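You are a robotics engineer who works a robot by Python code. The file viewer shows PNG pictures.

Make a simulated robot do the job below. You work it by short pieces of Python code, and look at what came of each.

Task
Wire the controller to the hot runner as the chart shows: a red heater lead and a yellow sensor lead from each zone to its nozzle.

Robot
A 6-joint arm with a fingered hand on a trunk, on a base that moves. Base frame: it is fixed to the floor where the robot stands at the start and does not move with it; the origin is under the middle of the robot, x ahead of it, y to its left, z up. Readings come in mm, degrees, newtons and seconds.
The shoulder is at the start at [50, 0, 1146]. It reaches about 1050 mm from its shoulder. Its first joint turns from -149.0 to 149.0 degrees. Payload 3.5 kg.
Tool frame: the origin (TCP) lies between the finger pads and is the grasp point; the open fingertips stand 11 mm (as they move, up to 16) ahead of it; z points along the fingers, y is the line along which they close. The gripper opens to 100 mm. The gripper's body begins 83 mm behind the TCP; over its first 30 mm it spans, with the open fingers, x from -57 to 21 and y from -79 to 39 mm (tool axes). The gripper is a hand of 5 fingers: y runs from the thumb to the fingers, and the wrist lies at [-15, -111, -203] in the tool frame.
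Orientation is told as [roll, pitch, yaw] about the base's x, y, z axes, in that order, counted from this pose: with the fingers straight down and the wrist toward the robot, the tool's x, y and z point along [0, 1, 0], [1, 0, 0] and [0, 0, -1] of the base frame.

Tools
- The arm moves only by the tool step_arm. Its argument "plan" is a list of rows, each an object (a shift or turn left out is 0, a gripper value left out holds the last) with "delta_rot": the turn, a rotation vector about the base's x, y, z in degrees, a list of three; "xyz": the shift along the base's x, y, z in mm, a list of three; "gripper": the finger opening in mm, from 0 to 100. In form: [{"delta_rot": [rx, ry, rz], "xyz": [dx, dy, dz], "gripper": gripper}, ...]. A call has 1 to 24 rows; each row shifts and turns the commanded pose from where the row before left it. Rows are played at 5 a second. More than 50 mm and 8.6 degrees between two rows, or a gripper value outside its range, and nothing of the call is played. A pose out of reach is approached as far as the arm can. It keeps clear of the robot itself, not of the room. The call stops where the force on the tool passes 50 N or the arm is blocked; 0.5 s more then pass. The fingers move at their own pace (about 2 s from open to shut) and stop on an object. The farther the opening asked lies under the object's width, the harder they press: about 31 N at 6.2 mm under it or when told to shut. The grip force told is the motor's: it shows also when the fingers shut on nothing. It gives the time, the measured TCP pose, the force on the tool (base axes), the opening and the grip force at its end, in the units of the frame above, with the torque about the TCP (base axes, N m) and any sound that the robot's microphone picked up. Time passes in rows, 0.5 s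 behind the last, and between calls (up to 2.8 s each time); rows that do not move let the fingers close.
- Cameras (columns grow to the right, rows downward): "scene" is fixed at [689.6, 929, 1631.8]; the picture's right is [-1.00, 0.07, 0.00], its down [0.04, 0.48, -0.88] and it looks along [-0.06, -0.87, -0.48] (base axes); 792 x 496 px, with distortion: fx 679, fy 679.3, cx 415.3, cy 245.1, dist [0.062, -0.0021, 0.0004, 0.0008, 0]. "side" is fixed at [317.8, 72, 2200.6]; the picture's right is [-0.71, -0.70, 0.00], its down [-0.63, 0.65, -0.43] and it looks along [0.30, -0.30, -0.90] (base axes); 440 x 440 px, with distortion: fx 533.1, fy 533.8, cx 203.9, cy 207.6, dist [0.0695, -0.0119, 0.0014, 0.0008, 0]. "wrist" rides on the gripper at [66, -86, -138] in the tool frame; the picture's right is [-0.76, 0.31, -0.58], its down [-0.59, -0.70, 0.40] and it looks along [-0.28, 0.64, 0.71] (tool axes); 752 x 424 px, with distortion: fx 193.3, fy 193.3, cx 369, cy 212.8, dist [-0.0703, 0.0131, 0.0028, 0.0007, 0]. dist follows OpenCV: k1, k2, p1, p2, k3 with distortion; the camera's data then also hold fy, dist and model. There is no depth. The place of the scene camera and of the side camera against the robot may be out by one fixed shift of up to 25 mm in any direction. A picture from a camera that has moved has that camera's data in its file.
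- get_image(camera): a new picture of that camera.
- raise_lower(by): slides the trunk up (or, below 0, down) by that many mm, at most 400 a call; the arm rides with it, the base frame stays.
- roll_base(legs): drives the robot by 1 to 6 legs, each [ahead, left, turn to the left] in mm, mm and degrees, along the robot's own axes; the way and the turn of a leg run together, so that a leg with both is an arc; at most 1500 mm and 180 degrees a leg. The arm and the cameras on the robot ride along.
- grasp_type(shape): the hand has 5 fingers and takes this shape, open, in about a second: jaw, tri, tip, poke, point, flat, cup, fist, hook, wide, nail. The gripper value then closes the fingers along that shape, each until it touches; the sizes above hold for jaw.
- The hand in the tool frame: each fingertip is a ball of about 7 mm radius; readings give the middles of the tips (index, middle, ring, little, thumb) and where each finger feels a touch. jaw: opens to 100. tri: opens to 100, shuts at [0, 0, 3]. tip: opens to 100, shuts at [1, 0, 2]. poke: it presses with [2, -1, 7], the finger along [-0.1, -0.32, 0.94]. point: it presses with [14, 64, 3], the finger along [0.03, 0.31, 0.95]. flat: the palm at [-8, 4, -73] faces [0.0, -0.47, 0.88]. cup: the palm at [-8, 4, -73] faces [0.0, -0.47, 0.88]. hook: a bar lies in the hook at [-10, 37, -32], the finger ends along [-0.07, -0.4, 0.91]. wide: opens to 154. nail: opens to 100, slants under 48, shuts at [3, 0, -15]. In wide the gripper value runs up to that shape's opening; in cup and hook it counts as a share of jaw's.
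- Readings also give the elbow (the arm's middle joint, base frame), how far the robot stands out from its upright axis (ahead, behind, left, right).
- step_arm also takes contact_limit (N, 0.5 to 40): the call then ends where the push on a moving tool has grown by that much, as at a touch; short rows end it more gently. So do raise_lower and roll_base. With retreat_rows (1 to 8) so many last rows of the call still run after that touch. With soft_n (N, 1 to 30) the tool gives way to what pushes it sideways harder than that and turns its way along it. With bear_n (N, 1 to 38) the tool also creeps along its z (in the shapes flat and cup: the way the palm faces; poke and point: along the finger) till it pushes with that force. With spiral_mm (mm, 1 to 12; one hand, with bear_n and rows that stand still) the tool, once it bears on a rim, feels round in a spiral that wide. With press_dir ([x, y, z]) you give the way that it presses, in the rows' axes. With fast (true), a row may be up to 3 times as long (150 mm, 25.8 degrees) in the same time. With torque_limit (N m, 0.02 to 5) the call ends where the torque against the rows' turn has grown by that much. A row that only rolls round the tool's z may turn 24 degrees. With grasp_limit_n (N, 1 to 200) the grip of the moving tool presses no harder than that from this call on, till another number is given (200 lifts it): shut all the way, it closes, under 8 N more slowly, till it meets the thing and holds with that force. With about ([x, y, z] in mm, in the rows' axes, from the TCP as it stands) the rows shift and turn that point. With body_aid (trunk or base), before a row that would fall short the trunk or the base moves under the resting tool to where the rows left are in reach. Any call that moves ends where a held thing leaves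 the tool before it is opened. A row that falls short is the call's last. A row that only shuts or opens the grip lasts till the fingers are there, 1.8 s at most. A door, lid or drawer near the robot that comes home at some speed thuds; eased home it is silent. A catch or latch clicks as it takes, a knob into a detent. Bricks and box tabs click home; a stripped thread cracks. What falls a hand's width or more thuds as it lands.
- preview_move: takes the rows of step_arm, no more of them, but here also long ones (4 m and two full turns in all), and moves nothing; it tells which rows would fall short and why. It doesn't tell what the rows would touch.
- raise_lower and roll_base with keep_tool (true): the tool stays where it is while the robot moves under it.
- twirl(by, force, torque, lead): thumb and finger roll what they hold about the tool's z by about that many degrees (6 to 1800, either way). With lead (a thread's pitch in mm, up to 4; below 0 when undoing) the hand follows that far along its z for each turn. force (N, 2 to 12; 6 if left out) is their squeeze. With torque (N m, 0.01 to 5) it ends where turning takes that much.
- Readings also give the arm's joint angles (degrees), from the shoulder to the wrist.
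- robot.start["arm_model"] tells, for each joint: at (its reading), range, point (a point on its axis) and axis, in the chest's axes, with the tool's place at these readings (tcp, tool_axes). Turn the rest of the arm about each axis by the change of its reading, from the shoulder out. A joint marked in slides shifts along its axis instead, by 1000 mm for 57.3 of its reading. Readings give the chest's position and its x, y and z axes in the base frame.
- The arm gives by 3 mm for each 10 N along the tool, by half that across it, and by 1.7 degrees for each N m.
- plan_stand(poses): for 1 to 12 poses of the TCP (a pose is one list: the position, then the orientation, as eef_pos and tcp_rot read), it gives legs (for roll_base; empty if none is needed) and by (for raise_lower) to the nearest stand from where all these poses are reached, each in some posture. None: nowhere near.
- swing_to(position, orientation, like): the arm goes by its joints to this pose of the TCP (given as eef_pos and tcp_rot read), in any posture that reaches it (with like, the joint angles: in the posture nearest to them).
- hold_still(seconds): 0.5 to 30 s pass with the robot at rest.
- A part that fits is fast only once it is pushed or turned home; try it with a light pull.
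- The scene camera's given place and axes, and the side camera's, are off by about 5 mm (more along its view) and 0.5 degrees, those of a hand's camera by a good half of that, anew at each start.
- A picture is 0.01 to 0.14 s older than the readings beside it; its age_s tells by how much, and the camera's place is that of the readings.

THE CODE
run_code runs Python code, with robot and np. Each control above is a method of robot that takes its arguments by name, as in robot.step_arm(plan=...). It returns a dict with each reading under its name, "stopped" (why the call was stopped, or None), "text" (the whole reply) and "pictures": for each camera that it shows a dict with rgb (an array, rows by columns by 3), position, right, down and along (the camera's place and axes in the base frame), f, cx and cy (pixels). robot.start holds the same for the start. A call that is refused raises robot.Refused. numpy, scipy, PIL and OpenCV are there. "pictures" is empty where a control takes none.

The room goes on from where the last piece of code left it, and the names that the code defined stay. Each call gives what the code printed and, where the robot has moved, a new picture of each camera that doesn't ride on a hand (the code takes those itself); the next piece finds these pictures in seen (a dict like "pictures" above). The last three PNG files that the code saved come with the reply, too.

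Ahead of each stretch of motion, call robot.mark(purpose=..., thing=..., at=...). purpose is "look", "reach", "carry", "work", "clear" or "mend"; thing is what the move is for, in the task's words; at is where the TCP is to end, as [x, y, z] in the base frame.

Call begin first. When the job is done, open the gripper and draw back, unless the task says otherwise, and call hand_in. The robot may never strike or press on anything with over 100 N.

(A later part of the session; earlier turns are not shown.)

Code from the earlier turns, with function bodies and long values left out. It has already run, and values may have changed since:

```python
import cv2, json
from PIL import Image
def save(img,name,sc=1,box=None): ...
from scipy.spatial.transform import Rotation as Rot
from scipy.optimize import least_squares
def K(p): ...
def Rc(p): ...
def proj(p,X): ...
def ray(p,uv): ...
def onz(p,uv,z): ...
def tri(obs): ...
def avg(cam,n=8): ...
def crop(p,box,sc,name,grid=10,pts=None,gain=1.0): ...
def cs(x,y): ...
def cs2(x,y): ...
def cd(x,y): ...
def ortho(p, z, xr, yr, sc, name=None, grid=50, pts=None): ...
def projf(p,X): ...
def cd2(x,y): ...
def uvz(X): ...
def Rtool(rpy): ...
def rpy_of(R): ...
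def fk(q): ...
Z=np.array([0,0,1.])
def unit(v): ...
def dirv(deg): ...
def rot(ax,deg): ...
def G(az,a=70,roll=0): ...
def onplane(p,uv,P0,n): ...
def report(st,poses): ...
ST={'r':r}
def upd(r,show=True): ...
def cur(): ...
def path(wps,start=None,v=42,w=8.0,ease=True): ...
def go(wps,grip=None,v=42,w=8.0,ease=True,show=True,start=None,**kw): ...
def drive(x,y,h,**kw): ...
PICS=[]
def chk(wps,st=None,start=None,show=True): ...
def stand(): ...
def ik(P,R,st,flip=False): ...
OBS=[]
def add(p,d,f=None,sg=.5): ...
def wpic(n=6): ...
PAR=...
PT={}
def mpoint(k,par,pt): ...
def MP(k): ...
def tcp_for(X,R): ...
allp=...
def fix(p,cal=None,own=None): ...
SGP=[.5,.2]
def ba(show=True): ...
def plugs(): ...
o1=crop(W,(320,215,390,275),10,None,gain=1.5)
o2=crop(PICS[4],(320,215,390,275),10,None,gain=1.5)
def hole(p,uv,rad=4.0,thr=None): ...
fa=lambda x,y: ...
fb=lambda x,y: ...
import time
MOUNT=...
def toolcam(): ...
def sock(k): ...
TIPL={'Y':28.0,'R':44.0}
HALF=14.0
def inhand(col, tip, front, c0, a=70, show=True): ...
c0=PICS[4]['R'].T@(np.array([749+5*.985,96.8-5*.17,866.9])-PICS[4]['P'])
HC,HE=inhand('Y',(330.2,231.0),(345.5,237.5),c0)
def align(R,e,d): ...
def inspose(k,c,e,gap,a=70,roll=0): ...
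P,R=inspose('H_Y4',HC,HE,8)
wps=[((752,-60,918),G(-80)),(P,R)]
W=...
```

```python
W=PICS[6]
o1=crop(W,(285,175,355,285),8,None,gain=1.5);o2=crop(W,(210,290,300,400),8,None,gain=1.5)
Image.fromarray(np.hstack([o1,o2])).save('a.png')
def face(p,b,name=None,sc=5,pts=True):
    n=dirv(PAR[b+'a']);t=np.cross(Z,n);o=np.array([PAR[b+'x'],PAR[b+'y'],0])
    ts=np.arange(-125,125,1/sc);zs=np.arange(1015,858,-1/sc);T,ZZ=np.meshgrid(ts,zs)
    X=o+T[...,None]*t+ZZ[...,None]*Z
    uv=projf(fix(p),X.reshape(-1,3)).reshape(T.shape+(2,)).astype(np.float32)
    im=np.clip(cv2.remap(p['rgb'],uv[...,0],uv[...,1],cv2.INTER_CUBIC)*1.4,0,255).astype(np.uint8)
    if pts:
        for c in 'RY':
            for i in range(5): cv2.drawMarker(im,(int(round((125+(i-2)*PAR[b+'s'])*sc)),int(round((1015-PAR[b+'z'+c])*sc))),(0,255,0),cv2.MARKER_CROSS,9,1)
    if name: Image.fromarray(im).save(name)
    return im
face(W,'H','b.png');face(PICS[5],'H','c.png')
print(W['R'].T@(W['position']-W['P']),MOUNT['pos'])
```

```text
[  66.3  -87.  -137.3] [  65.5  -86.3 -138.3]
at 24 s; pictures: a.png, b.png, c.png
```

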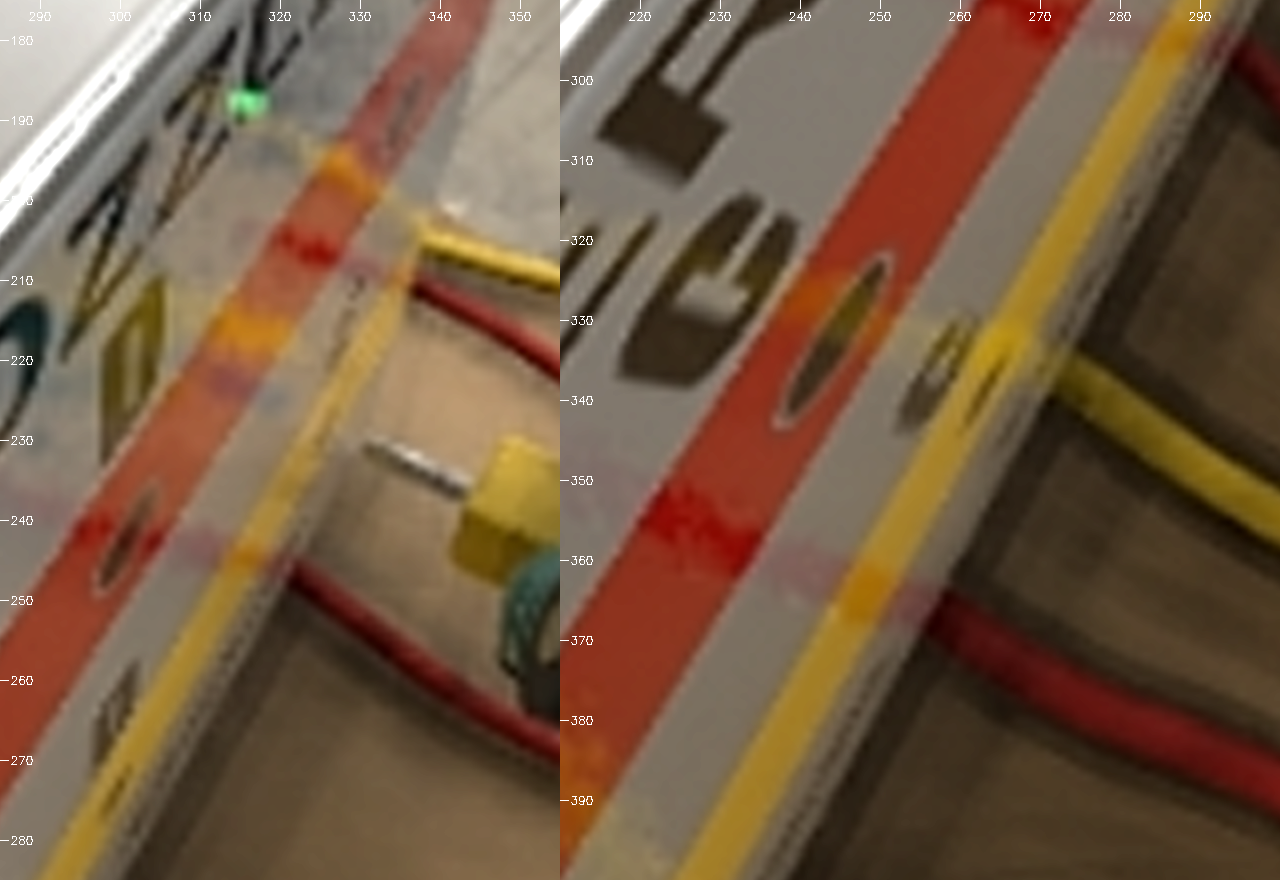

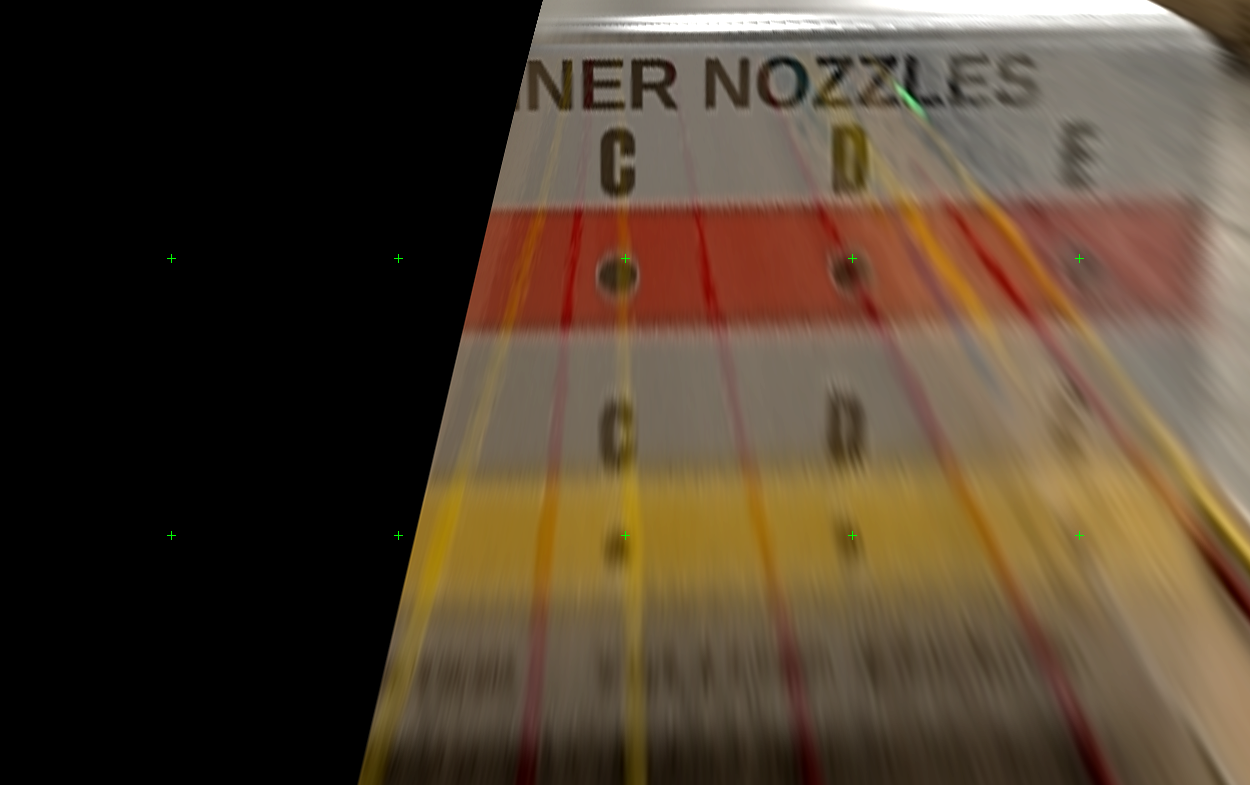

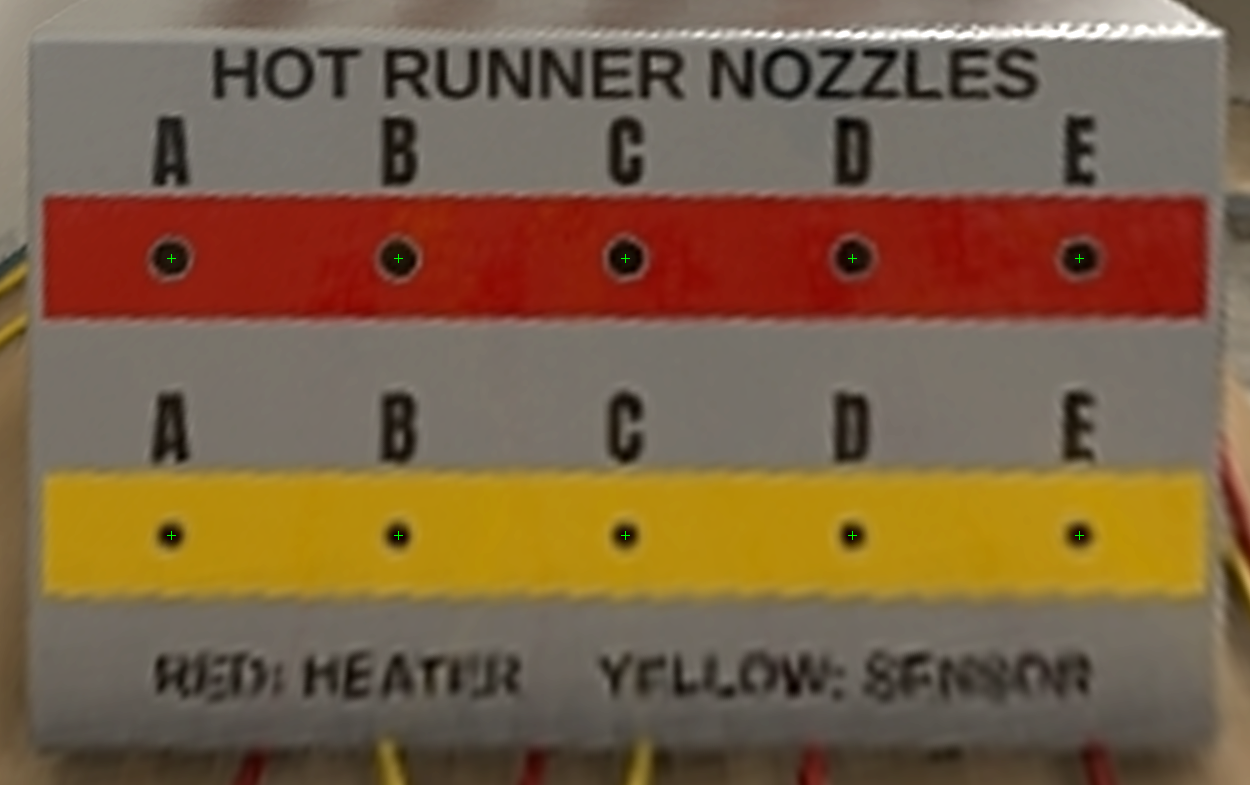

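```python
from scipy import ndimage as ndi
def facept(b,x,y,sc=5):
    n=dirv(PAR[b+'a']);t=np.cross(Z,n);return np.array([PAR[b+'x'],PAR[b+'y'],0])+t*(x/sc-125)+Z*(1015-y/sc)
W=PICS[6]
add(W,dict(H_R2=(617,275),H_R3=(849,272),H_R4=(1082,267),H_Y2=(616,549),H_Y3=(847,541)),lambda x,y:proj(fix(W),facept('H',x,y))[0],.5)
SGP[:]=[.7,.2]
ba()
REF={}
def mkref(p,b): REF[b]=dict(img=face(p,b,None,5,False).astype(np.float32),zR=PAR[b+'zR'],s=PAR[b+'s'])
mkref(PICS[5],'H')
HM=np.zeros((424,752),np.uint8)
cv2.fillPoly(HM,[np.array([(326,226),(345,222),(385,188),(418,157),(445,157),(490,177),(545,191),(578,212),(630,200),(676,190),(752,190),(752,424),(540,424),(508,360),(462,320),(440,285),(385,294),(345,268),(338,248)])],1)
def locate(p,b,show=True,extra=None):
    ref=REF[b];g0=ref['img'].mean(2);n=dirv(PAR[b+'a']);t=np.cross(Z,n);o=np.array([PAR[b+'x'],PAR[b+'y'],0])
    q=fix(p,own=np.zeros(6))
    ys,xs=np.mgrid[0:424,0:752];d=ray(q,np.c_[xs.ravel(),ys.ravel()]).reshape(424,752,3)
    def tex(d,pos):
        k=((o-pos)@n)/(d@n);X=pos+d*k[...,None];return ((X-o)@t+125)*5,(1015-(X[...,2]-PAR[b+'zR']+ref['zR']))*5,k
    u,v,k=tex(d,q['position']);m=(k>0)&(u>60)&(u<1190)&(v>45)&(v<700)&(HM==0)
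    m[:3]=0;m[-3:]=0;m[:,:3]=0;m[:,-3:]=0
    if extra is not None: m&=~extra
    y0,y1,x0,x1=max(ys[m].min()-8,0),min(ys[m].max()+8,424),max(xs[m].min()-8,0),min(xs[m].max()+8,752)
    ss=3;yy,xx=np.mgrid[0:(y1-y0)*ss,0:(x1-x0)*ss];dd=ray(q,np.c_[(xx.ravel()+.5)/ss-.5+x0,(yy.ravel()+.5)/ss-.5+y0]).reshape(yy.shape+(3,)).astype(np.float32)
    mm=m[y0:y1,x0:x1];mf=mm.astype(np.float32)
    def hp(I,s0):
        I=np.log(I+12);a=ndi.gaussian_filter(I*mf,s0)/(ndi.gaussian_filter(mf,s0)+1e-6);c=ndi.gaussian_filter(I*mf,4+s0)/(ndi.gaussian_filter(mf,4+s0)+1e-6);return (a-c)[mm]
    img=p['rgb'][y0:y1,x0:x1].astype(np.float32).mean(2)
    def render(own):
        D=Rot.from_rotvec(np.radians(own[3:])).as_matrix();pos=p['P']+D@(q['position']-p['P'])+own[:3]
        u,v,_=tex(dd@D.T.astype(np.float32),pos)
        I=cv2.remap(g0,u.astype(np.float32),v.astype(np.float32),cv2.INTER_LINEAR,borderMode=cv2.BORDER_REPLICATE)
        return cv2.resize(I,(x1-x0,y1-y0),interpolation=cv2.INTER_AREA)
    own=np.zeros(6);sg=np.r_[[1.2]*3,[.25]*3]
    for s0 in (2.,2.,1.2,1.2,.8,.8,.8):
        T=hp(img,s0);I=hp(render(own),s0);J=[]
        for i in range(6):
            e=np.zeros(6);e[i]=.25 if i<3 else .08;J.append((hp(render(own+e),s0)-I)/e[i])
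        J=np.array(J).T;gn=(I@T)/(I@I);r_=T-gn*I;sd=1.48*np.median(np.abs(r_))+.01;w=1/(1+(r_/sd/2)**2)/(sd*10)**2
        A=(J*gn*w[:,None]).T@(J*gn)+np.diag(1/sg**2);own=own+np.linalg.solve(A,(J*gn*w[:,None]).T@r_-own/sg**2)
    p['own']=own
    if show: print('own',np.round(own,2).tolist(),'corr %.2f'%np.corrcoef(I,T)[0,1])
def toolpose(p):
    q=fix(p);tc=toolcam();R=Rc(q).T@Rc(tc);return q['position']-R@tc['position'],R
def tiperr(p,k,c,e):
    P,R=toolpose(p);X,n=sock(k);t=np.cross(Z,n);v=P+R@(c+e*TIPL[k[2]])-X;ew=R@e
    print(k,'tip: right %.2f up %.2f gap %.2f | axis right %.1f up %.1f deg'%(v@t,v[2],v@n,np.degrees(ew@t),np.degrees(ew[2])))
    return v@t,v[2],v@n
HC,HE=inhand('Y',(330.3,230.3),(345.3,237.5),c0)
tiperr(W,'H_Y4',HC,HE);t0=time.time();locate(W,'H');print(time.time()-t0);tiperr(W,'H_Y4',HC,HE)
face(W,'H','a.png')
```

```text
zb=859.6(0.6) hY=7.3(0.5) hR=8.7(0.6) Hx=835.3(0.7) Hy=-136.0(0.7) Ha=90.6(0.2) Hw=237.6(1.0) Hd=109.5(1.1) Ht=1008.2(0.9) Hb=865.2(1.1) Hs=45.4(0.2) HzR=963.4(0.8) HzY=908.0(0.8) Cx=850.2(1.6) Cy=-418.7(2.1) Ca=-113.5(0.3) Cw=236.2(1.5) Cd=108.8(1.4) Ct=1008.4(1.4) Cb=863.9(2.4) Cs=45.4(1.0) CzR=963.4(2.2) CzY=908.0(2.2)
scene [-11.18, -7.57, 3.97, 0.4, 0.26, 0.2]
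side [-9.52, -9.53, 5.44, -0.08, -0.27, 0.01]
wrist [-4.87, 1.35, -0.41, 0.16, 0.06, 0.14]
own [[-1.26, -0.24, -0.15, -0.03, 0.12, 0.08], [-0.01, 0.02, -0.02, -0.0, -0.02, 0.06], [0.66, 0.3, -0.11, 0.05, 0.06, 0.31], [0.72, 0.05, 0.13, 0.08, 0.01, -0.1], [0.19, -0.01, 0.14, 0.02, 0.01, -0.1], [0.11, 0.03, 0.2, -0.09, -0.0, -0.05], [-0.76, -0.14, 0.06, 0.12, -0.03, -0.08]]
rms 0.603888950396761 [('wrist', 'Y4t', [-0.2, 1.3]), ('wrist', 'R5c', [0.2, -1.7]), ('wrist', 'H_tfA', [-0.8, -2.2])]
fwd,lat,up,yaw,pitch [0.  0.5 0.4 1.  0.7] res [ 1.1  0.6 -2.  -0.7] c [0.9 5.4 5.4] tip [27.3  5.9 14.6]
H_Y4 tip: right 2.01 up -1.21 gap 4.42 | axis right 1.5 up -0.1 deg
own [-0.49, 0.22, -0.17, 0.33, -0.24, -0.13] corr 0.92
3.0547330379486084
H_Y4 tip: right 1.74 up -1.59 gap 4.81 | axis right 1.6 up -0.3 deg
at 24 s; pictures: a.png
```

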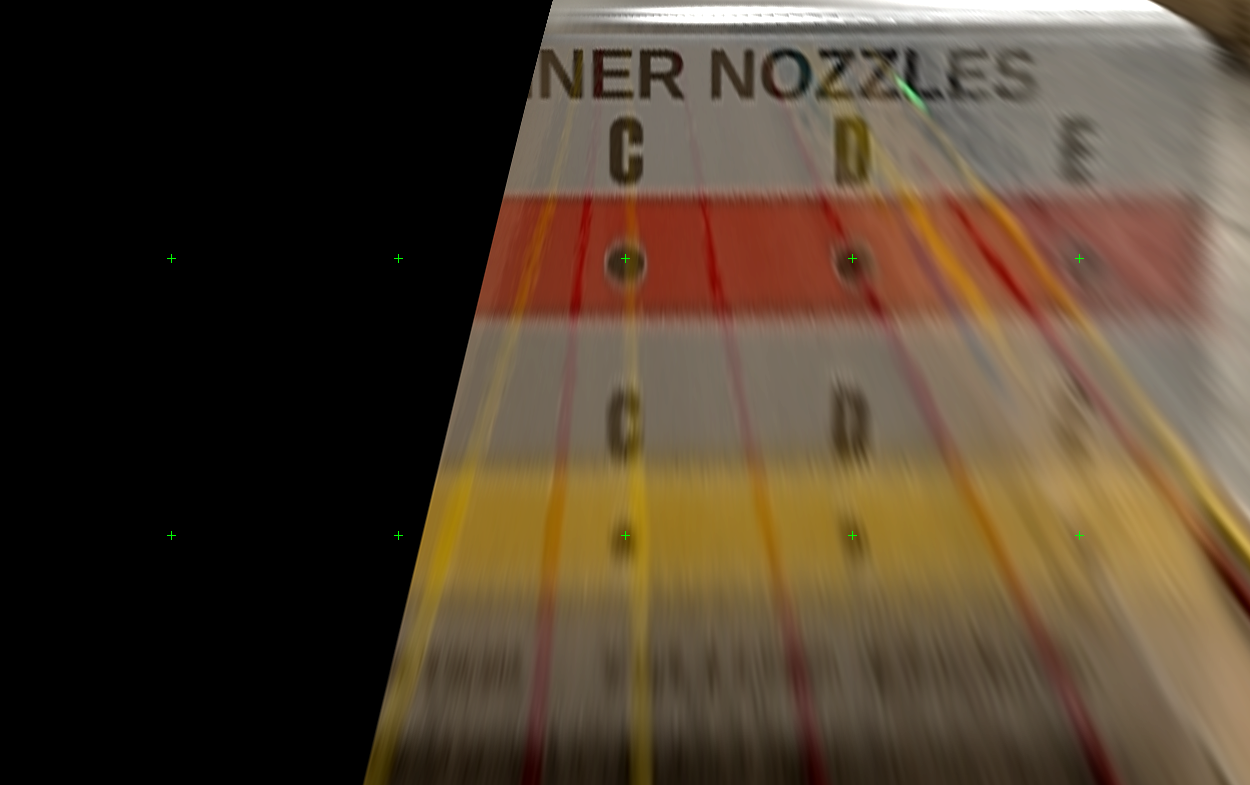

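```python
X,n=sock('H_Y4');t=np.cross(Z,n)
P_pre=cur()[0]
robot.mark(purpose='work',thing='yellow sensor plug into nozzle E',at=[750,-119,913])
rows=[{'xyz':(-1.8*t+1.3*Z-n*1).tolist()},{'xyz':(-n*1).tolist()}]+[{'xyz':(-n*2).tolist()}]*10
r=upd(robot.step_arm(plan=rows,contact_limit=6))
print(r['text']);print('advance',(P_pre-cur()[0])@n)
W=wpic();locate(W,'H');tiperr(W,'H_Y4',HC,HE)
crop(W,(280,170,420,290),9,'a.png',gain=1.4)
```

```text
t 26.7 pos [749.5, -113.8, 913.9] rpy [19.3, 0.1, -179.9] F [0.8, 2.8, 0.3] w 8.7 30.6 q [0.0, 81.9, 0.0, 14.5, -33.4, -106.0, 153.9] STOP: stopped in row 11: the force on the tool changed by as much as was asked; the commanded pose now lies on the row's line, as far along as the tool got
    touch: [[1.3, 12.1, 3.1], -, -, -, [0.2, 0.1, 1.7]] | joints allow a turn about the tool's z of: [20.0, -320.0] | stopped in row 11: the force on the tool changed by as much as was asked; the commanded pose now lies on the row's line, as far along as the tool got
t: 26.7
eef_pos: [749.5, -113.8, 913.9]
tcp_rot: [19.3, 0.1, -179.9]
force: [0.8, 2.8, 0.3]
moment: [0.0, -0.01, -0.04]
grip_width: 8.7
grasp_force: 30.6
shape: tip
fingertips: [[0.3, 15.8, 2.9], [-8.8, -15.5, -47.1], [-23.2, -19.3, -54.8], [-31.7, -17.6, -63.7], [0.0, -5.0, 2.2]]
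touch: [[1.3, 12.1, 3.1], -, -, -, [0.2, 0.1, 1.7]]
joint angles: [0.0, 81.9, 0.0, 14.5, -33.4, -106.0, 153.9]
elbow: [775.8, 17.5, 1117.3]
joints allow a turn about the tool's z of: [20.0, -320.0]
trunk travel left (down, up): [-699.0, 11.0]
robot x, y, heading: [187.4, 355.2, -29.9]
stands out: [830.0, 325.0, 310.0, 310.0]
chest position: [188.8, 357.8, 1203.8]
chest axes: [[0.8652, -0.5014, 0.0005], [0.5014, 0.8652, -0.0008], [0.0, 0.001, 1.0]]
stopped in row 11: the force on the tool changed by as much as was asked; the commanded pose now lies on the row's line, as far along as the tool got
advance 13.31135130506023
own [0.13, 1.32, -0.32, -0.1, 0.02, 0.05] corr -0.33
H_Y4 tip: right 1.21 up 1.30 gap -6.60 | axis right 1.5 up 0.1 deg
at 27 s; pictures: scene, side, a.png
```

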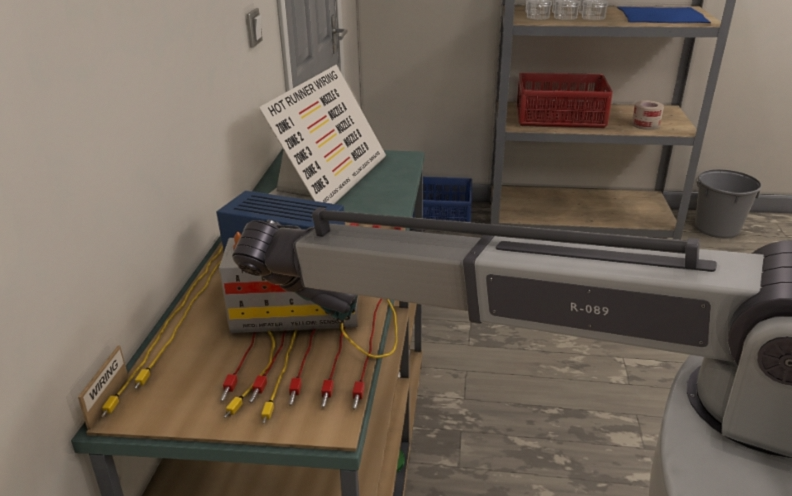

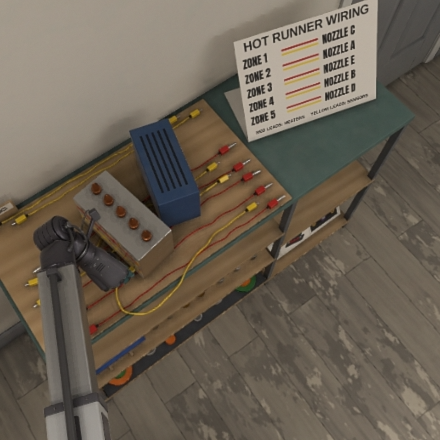

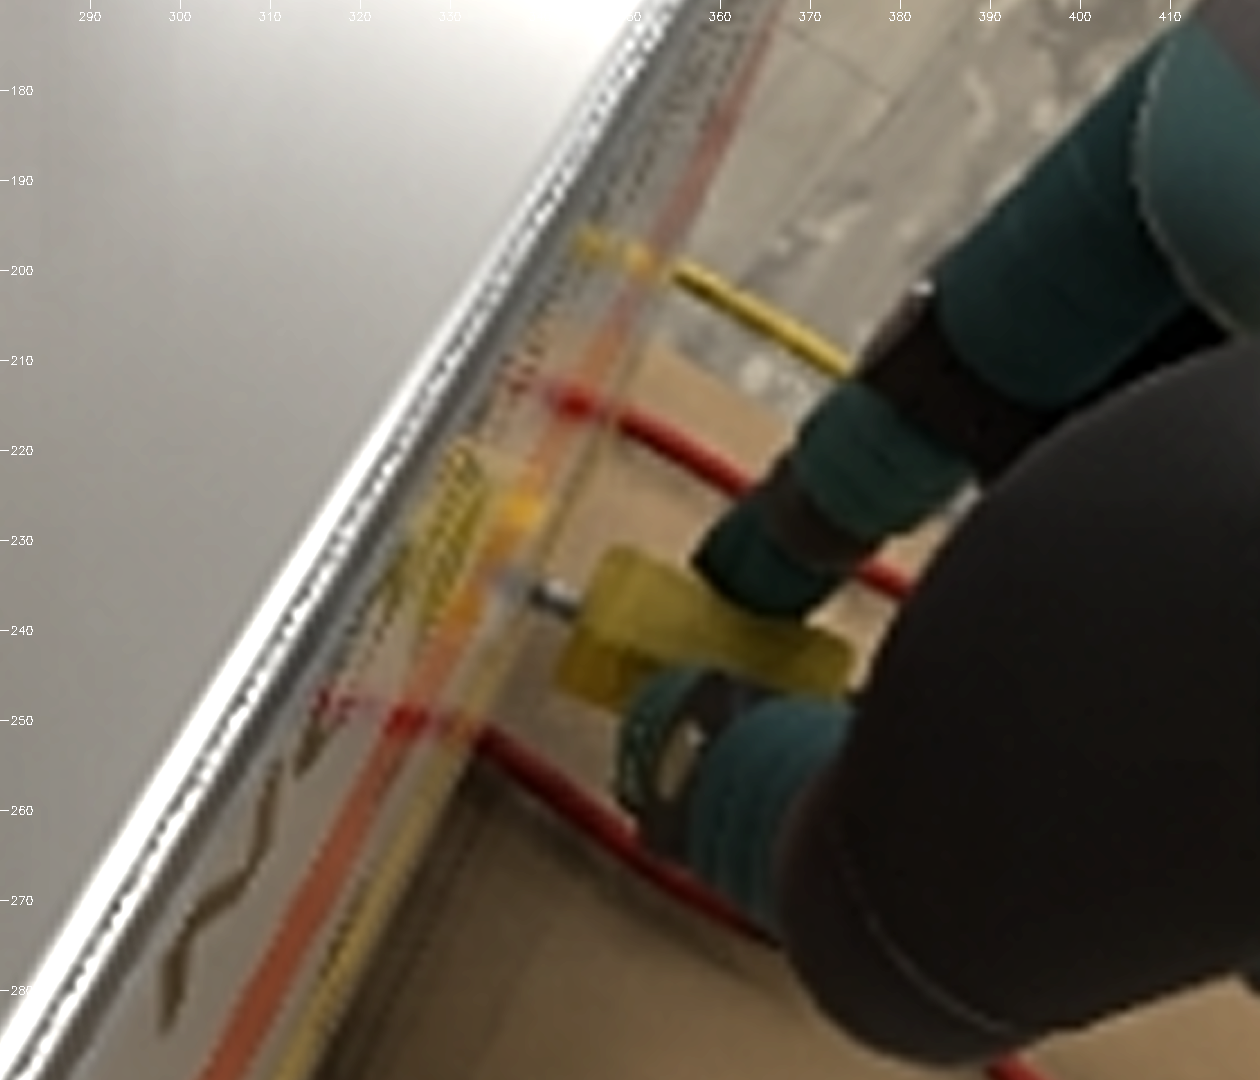

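```python
r=upd(robot.step_arm(plan=[{'xyz':(-n*2).tolist()}]*8,contact_limit=20))
print(r['moment'],r['fingertips'],'advance',(P_pre-cur()[0])@n)
W=wpic()
crop(W,(280,170,420,290),9,'a.png',gain=1.4)
```

```text
t 28.7 pos [751.9, -124.2, 914.2] rpy [19.0, 0.1, 179.9] F [1.1, 17.1, 0.3] w 8.6 31.0 q [0.9, 82.0, 0.0, 14.9, -33.4, -105.9, 153.2]  
    touch: [[0.1, 13.1, 3.2], -, -, -, [-4.0, 1.2, 2.3]] | joints allow a turn about the tool's z of: [20.0, -320.0] | heard: snap
[0.06, -0.04, -0.26] [[0.7, 17.9, 2.5], [-8.9, -14.3, -49.5], [-23.2, -19.3, -54.8], [-31.7, -17.6, -63.7], [-3.6, -4.9, 0.9]] advance 23.734866415785095
at 29 s; pictures: scene, side, a.png
```

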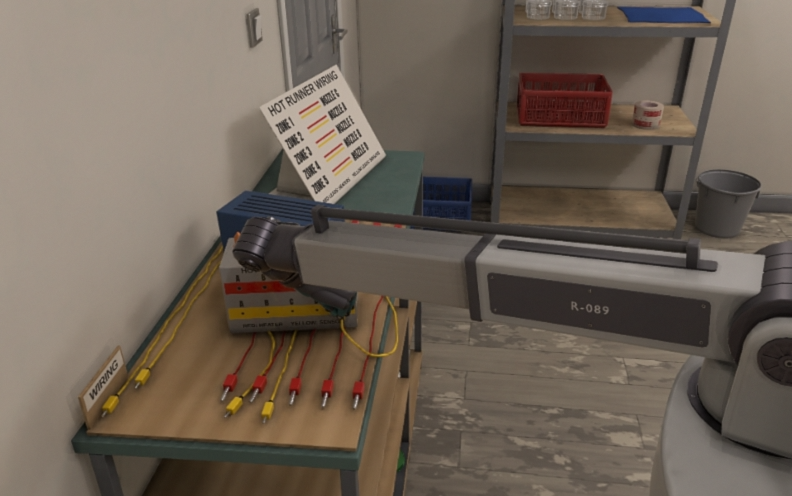

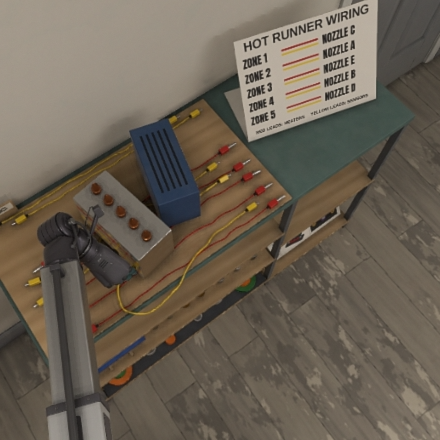

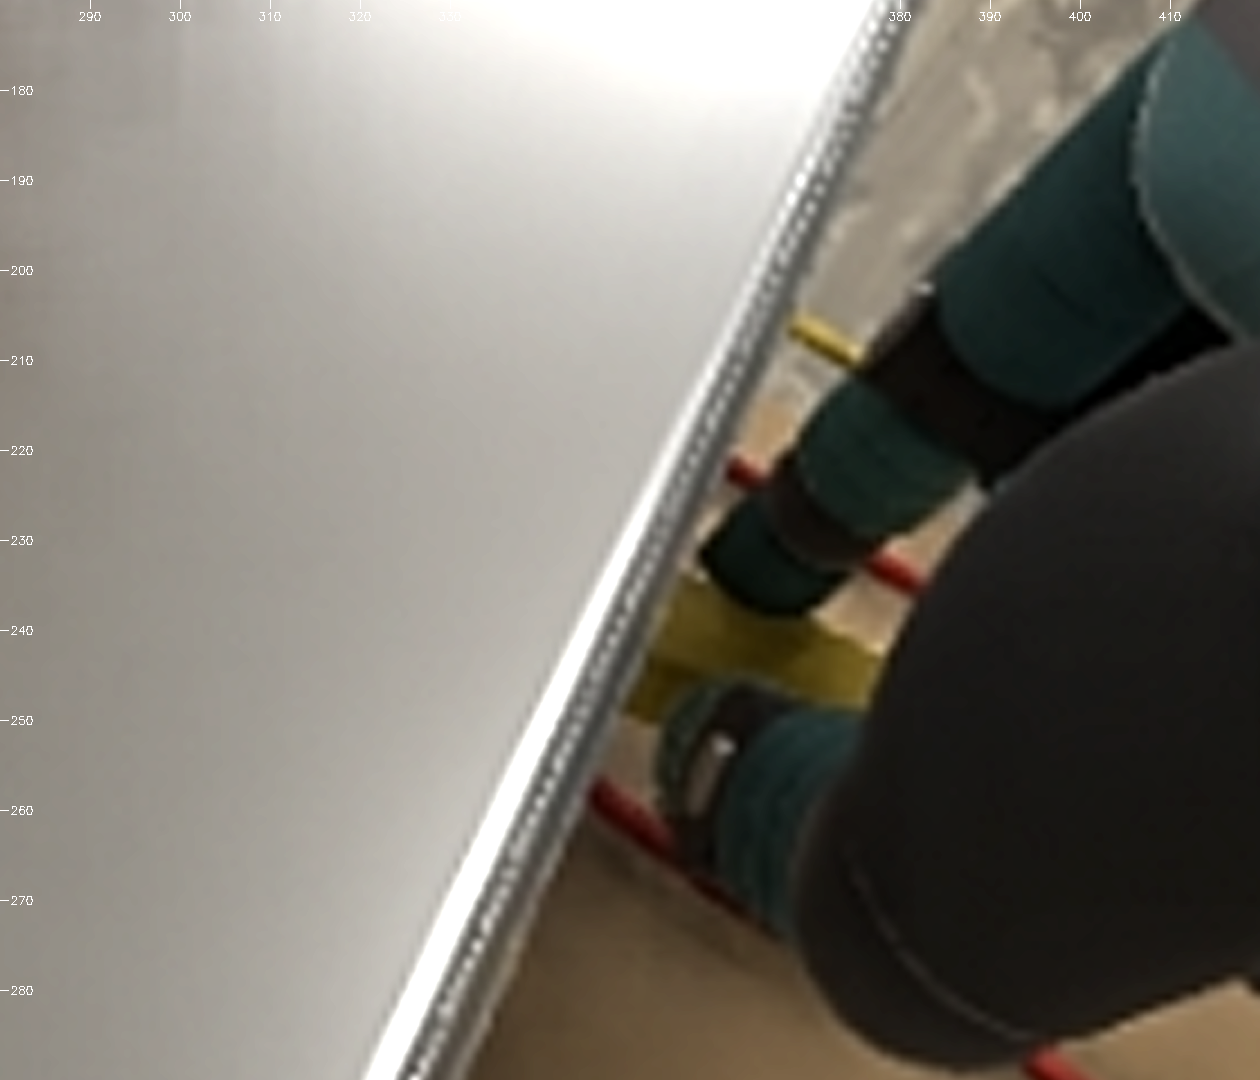

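```python
r=upd(robot.step_arm(plan=[{'xyz':(n*5).tolist()},{'xyz':(n*3).tolist()},{'xyz':(n*2).tolist()},{},{}]))
print(r['text'])
```

```text
t 29.8 pos [749.6, -120.0, 914.9] rpy [19.5, 0.3, 179.9] F [3.5, -0.5, 1.7] w 8.5 30.4 q [0.5, 81.9, 0.0, 14.7, -33.6, -105.7, 153.8]  
    mean force: [2.86, -0.25, 1.9] | touch: [[1.4, 13.6, 3.1], -, -, -, [-1.7, -0.5, 1.8]] | joints allow a turn about the tool's z of: [20.0, -320.0]
t: 29.8
eef_pos: [749.6, -120.0, 914.9]
tcp_rot: [19.5, 0.3, 179.9]
force: [3.5, -0.5, 1.7]
mean force: [2.86, -0.25, 1.9]
moment: [-0.04, 0.03, 0.03]
grip_width: 8.5
grasp_force: 30.4
shape: tip
fingertips: [[1.1, 17.2, 3.8], [-8.9, -14.3, -49.5], [-23.2, -19.3, -54.8], [-31.7, -17.6, -63.7], [-1.8, -4.2, 2.8]]
touch: [[1.4, 13.6, 3.1], -, -, -, [-1.7, -0.5, 1.8]]
joint angles: [0.5, 81.9, 0.0, 14.7, -33.6, -105.7, 153.8]
elbow: [776.4, 11.6, 1112.9]
joints allow a turn about the tool's z of: [20.0, -320.0]
trunk travel left (down, up): [-699.0, 11.0]
robot x, y, heading: [187.4, 355.1, -29.9]
stands out: [833.0, 325.0, 310.0, 310.0]
chest position: [190.5, 356.0, 1203.2]
chest axes: [[0.8652, -0.5014, 0.0003], [0.5014, 0.8652, -0.0007], [0.0001, 0.0008, 1.0]]
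at 30 s; pictures: scene, side
```

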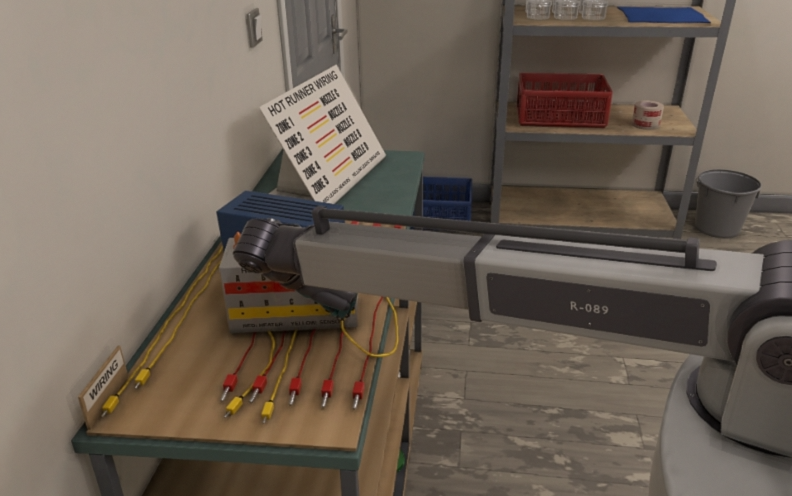

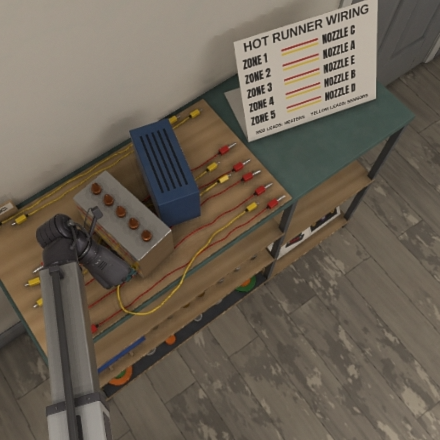

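```python
r=upd(robot.step_arm(plan=[{'xyz':(n*2).tolist()},{},{}]))
```

```text
t 30.5 pos [749.8, -120.3, 913.1] rpy [19.5, 0.2, 180.0] F [0.9, -3.6, 2.1] w 8.5 30.8 q [0.4, 81.9, 0.0, 14.6, -33.6, -105.7, 153.8]  
    mean force: [2.2, -3.83, 2.15] | touch: [[1.5, 13.5, 3.2], -, -, -, [-0.9, -0.5, 1.9]] | joints allow a turn about the tool's z of: [20.0, -320.0]
at 31 s; pictures: scene, side
```

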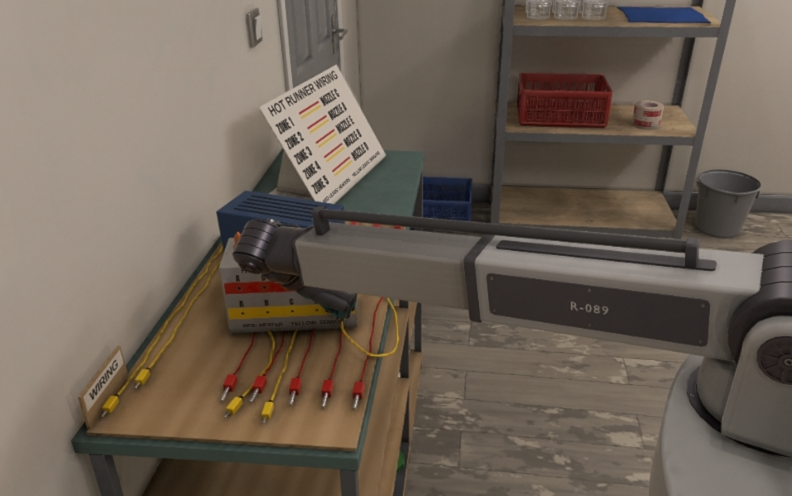

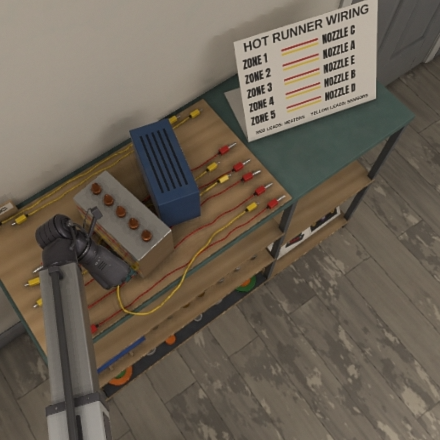

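```python
CMD={'P':None,'R':None}
def sync(): CMD['P'],CMD['R']=cur()
sync()
def play(rows,show=True,**kw):
    k=int(np.ceil(len(rows)/24));m=int(np.ceil(len(rows)/k))
    for i in range(k):
        part=rows[i*m:(i+1)*m]
        r=upd(robot.step_arm(plan=part,**kw),show)
        for q in part:
            CMD['P']=CMD['P']+np.array(q.get('xyz',[0,0,0]));CMD['R']=Rot.from_rotvec(np.radians(q.get('delta_rot',[0,0,0]))).as_matrix()@CMD['R']
        if r['stopped']: sync();break
        if np.linalg.norm(r['force'])<2:
            P,R=cur();g=.4;CMD['P']=CMD['P']+g*(P-CMD['P']);CMD['R']=Rot.from_rotvec(g*Rot.from_matrix(R@CMD['R'].T).as_rotvec()).as_matrix()@CMD['R']
    return r
def go(wps,grip=None,v=42,w=8.0,ease=True,show=True,pre=None,post=None,**kw):
    assert chk(wps,start=(CMD['P'],CMD['R']),show=False)
    rows,P,R=path(wps,(CMD['P'],CMD['R']),v,w,ease)
    if grip is not None: rows[0]['gripper']=grip
    return play((pre or [])+rows+(post or []),show,**kw)
def plugaz(k): d=MP(k+'t')-MP(k+'b');return float(np.degrees(np.arctan2(d[1],d[0])))
def pickpose(C,az,col,a=70,back=1.0):
    R=G(az,a);P=np.array(C,float)-dirv(az)*(back+1.7)-R[:,1]*2.5;P[2]=873.0+(0.5 if col=='R' else 0)
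    return P,R
def hsock(): return [MP('H_%s%d'%(c,i)) for c in 'RY' for i in range(5)]
Pg,Rg=pickpose(MP('Y4c'),plugaz('Y4'),'Y')
robot.mark(purpose='clear',thing='yellow sensor plug in nozzle E',at=[752,-85,945])
play([{'gripper':27}])
go([((751,-112,935),None),((760,-75,945),G(-75))])
robot.mark(purpose='reach',thing='yellow sensor lead, plug for nozzle D',at=Pg.tolist())
go([((835,35,940),G(20)),(Pg+Z*35,Rg)])
W=wpic();S=avg('scene',4);S['cam']='scene'
crop(W,(280,170,440,320),8,'a.png',gain=1.3,pts=proj(fix(W),[MP('Y4'+e) for e in 'tcb']))
crop(S,(200,260,420,440),6,'b.png',gain=1.3,pts=proj(fix(S),hsock()))
```

```text
t 32.9 pos [749.8, -120.6, 913.3] rpy [19.4, 0.2, 180.0] F [-0.6, -0.9, 0.0] w 31.3 0.0 q [0.4, 81.9, 0.0, 14.7, -33.5, -105.8, 153.7]  
    mean force: [0.08, -0.69, 0.1] | joints allow a turn about the tool's z of: [20.0, -320.0]
t 34.1 pos [760.7, -72.3, 945.6] rpy [20.0, 0.1, -165.0] F [-0.1, -0.6, 0.3] w 26.6 0.1 q [-4.5, 83.9, 0.0, 11.7, -37.6, -101.3, 144.3]  
    joints allow a turn about the tool's z of: [30.0, -130.0]
t 38.7 pos [856.5, 79.2, 907.5] rpy [19.6, -0.1, -6.5] F [-0.3, 0.1, 0.1] w 26.6 0.0 q [2.4, 79.5, 0.0, 7.3, 37.4, -56.4, -34.2]  
    joints allow a turn about the tool's z of: [150.0, -110.0]
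at 39 s; pictures: scene, side, a.png, b.png
```

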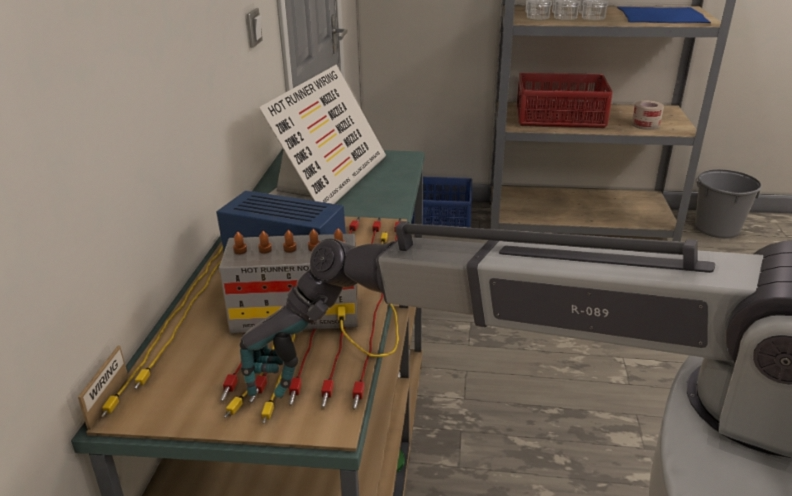

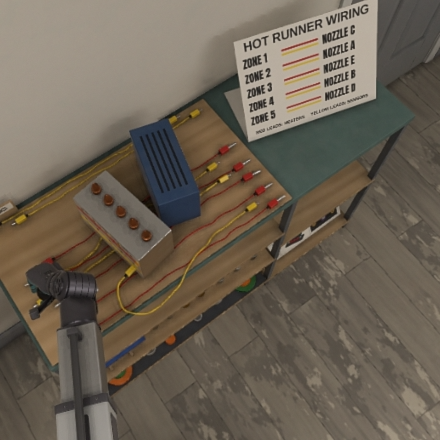

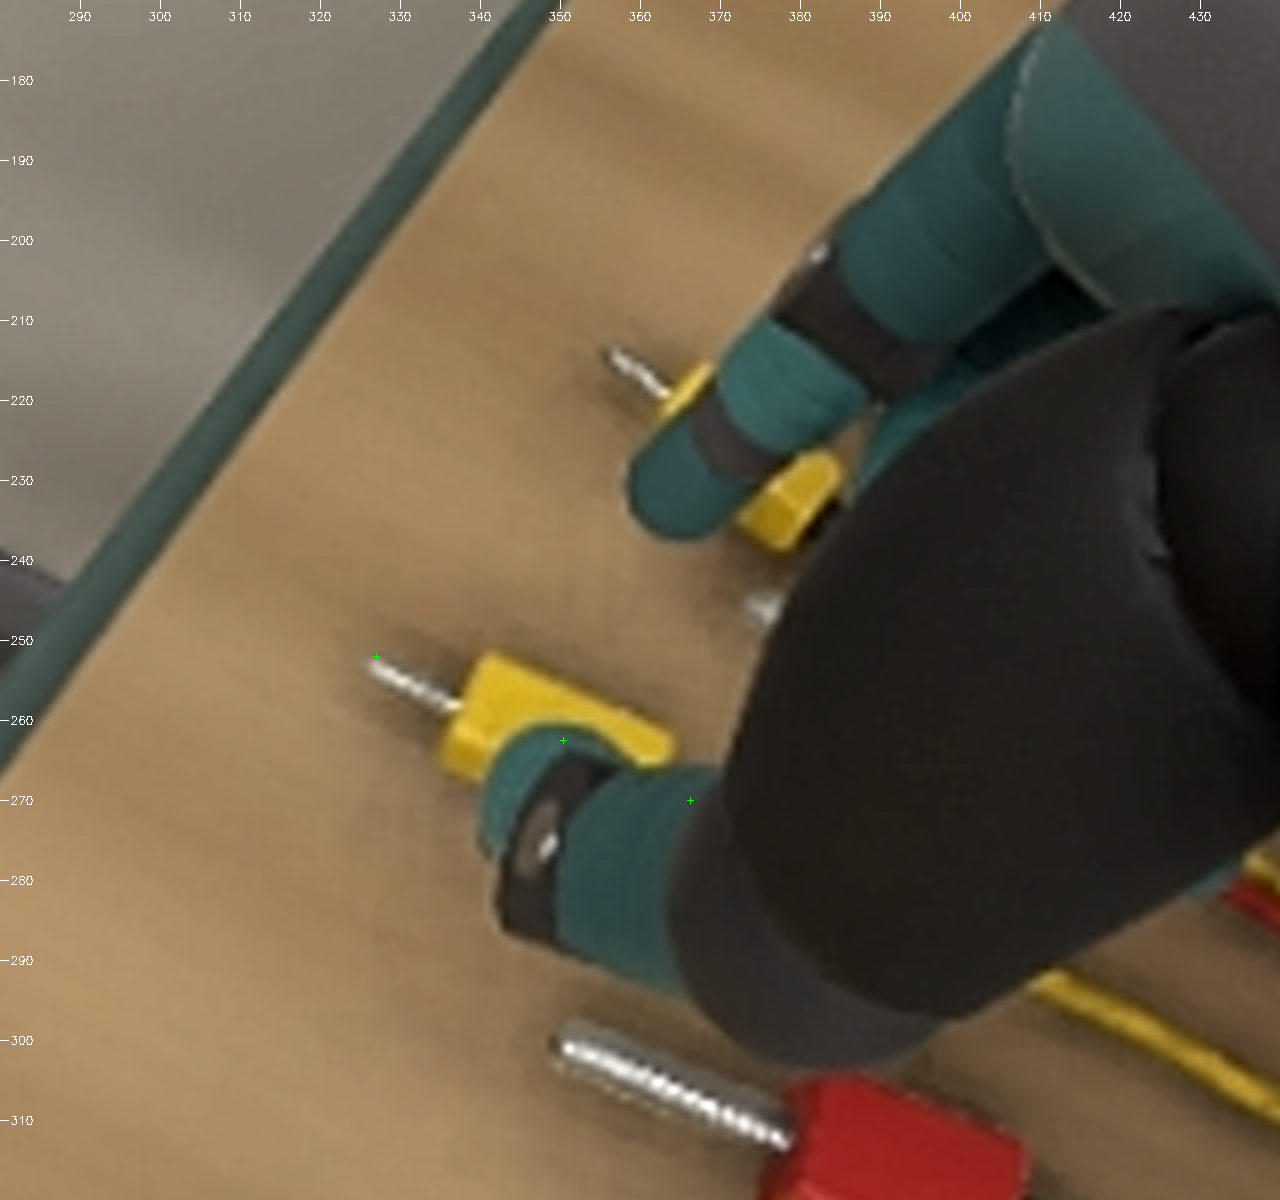

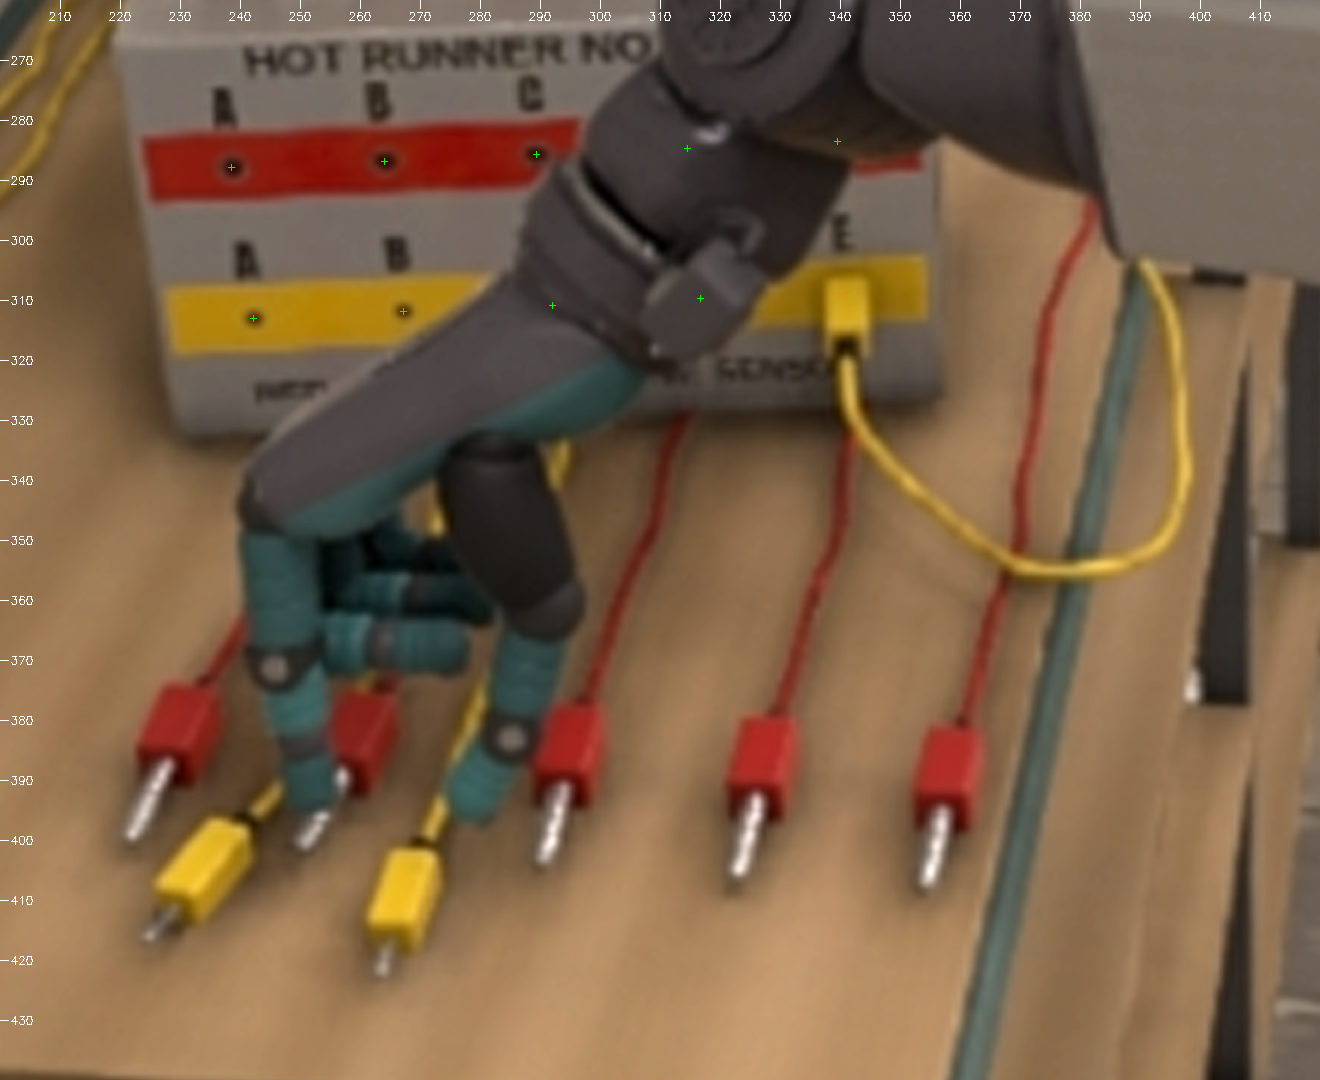

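```python
def grab(P,R):
    go([(P,R)],v=14,show=False)
    r=play([{'gripper':0}]);W=wpic(4);return W
def preshot(k,name='a.png'):
    W=wpic();locate(W,k[0]);X,n=sock(k)
    o1=crop(ST['gp'],(305,205,390,275),8,None,gain=1.5);o2=crop(W,(305,205,390,275),8,None,gain=1.5,pts=proj(fix(W),X))
    f=face(W,k[0]);f=cv2.resize(f,(1360,int(f.shape[0]*1360/f.shape[1])))
    Image.fromarray(np.vstack([np.hstack([o1,o2]),f])).save(name);print(ST['r']['fingertips'])
    return W
ST['gp']=grab(Pg,Rg)
P,R=inspose('H_Y3',HC,HE,10);P=P+Z*.7
robot.mark(purpose='carry',thing='yellow sensor lead, plug for nozzle D',at=(P-n*24).tolist())
go([(Pg+[0,-6,26],G(78)),((835,0,925),G(-5)),(P+[3,30,5],G(-80)),(P,R)])
W=preshot('H_Y3')
```

```text
t 41.5 pos [857.0, 81.0, 870.9] rpy [19.7, -0.1, -6.6] F [0.7, 0.0, 0.5] w 6.4 30.8 q [2.5, 76.3, 0.0, 7.7, 38.8, -53.8, -36.5]  
    mean force: [-0.08, -0.12, -0.08] | touch: [[0.6, 7.7, 1.5], -, -, -, [0.4, -5.5, 2.3]] | joints allow a turn about the tool's z of: [160.0, -110.0]
t 46.8 pos [794.5, -95.1, 914.1] rpy [19.5, 0.3, -178.1] F [0.4, 0.2, -0.3] w 6.0 31.5 q [-3.0, 82.2, 0.0, 15.9, -33.1, -106.8, 154.9]  
    touch: [[1.2, 7.2, 2.1], -, -, -, [0.2, -6.3, 2.0]] | joints allow a turn about the tool's z of: [20.0, -320.0]
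own [-1.01, 0.05, 1.43, 0.43, 0.07, -0.2] corr 0.92
[[1.5, 11.6, 3.4], [-8.7, -15.1, -49.1], [-22.9, -19.0, -54.6], [-31.0, -16.7, -62.7], [0.6, -10.1, 2.0]]
at 47 s; pictures: scene, side, a.png
```

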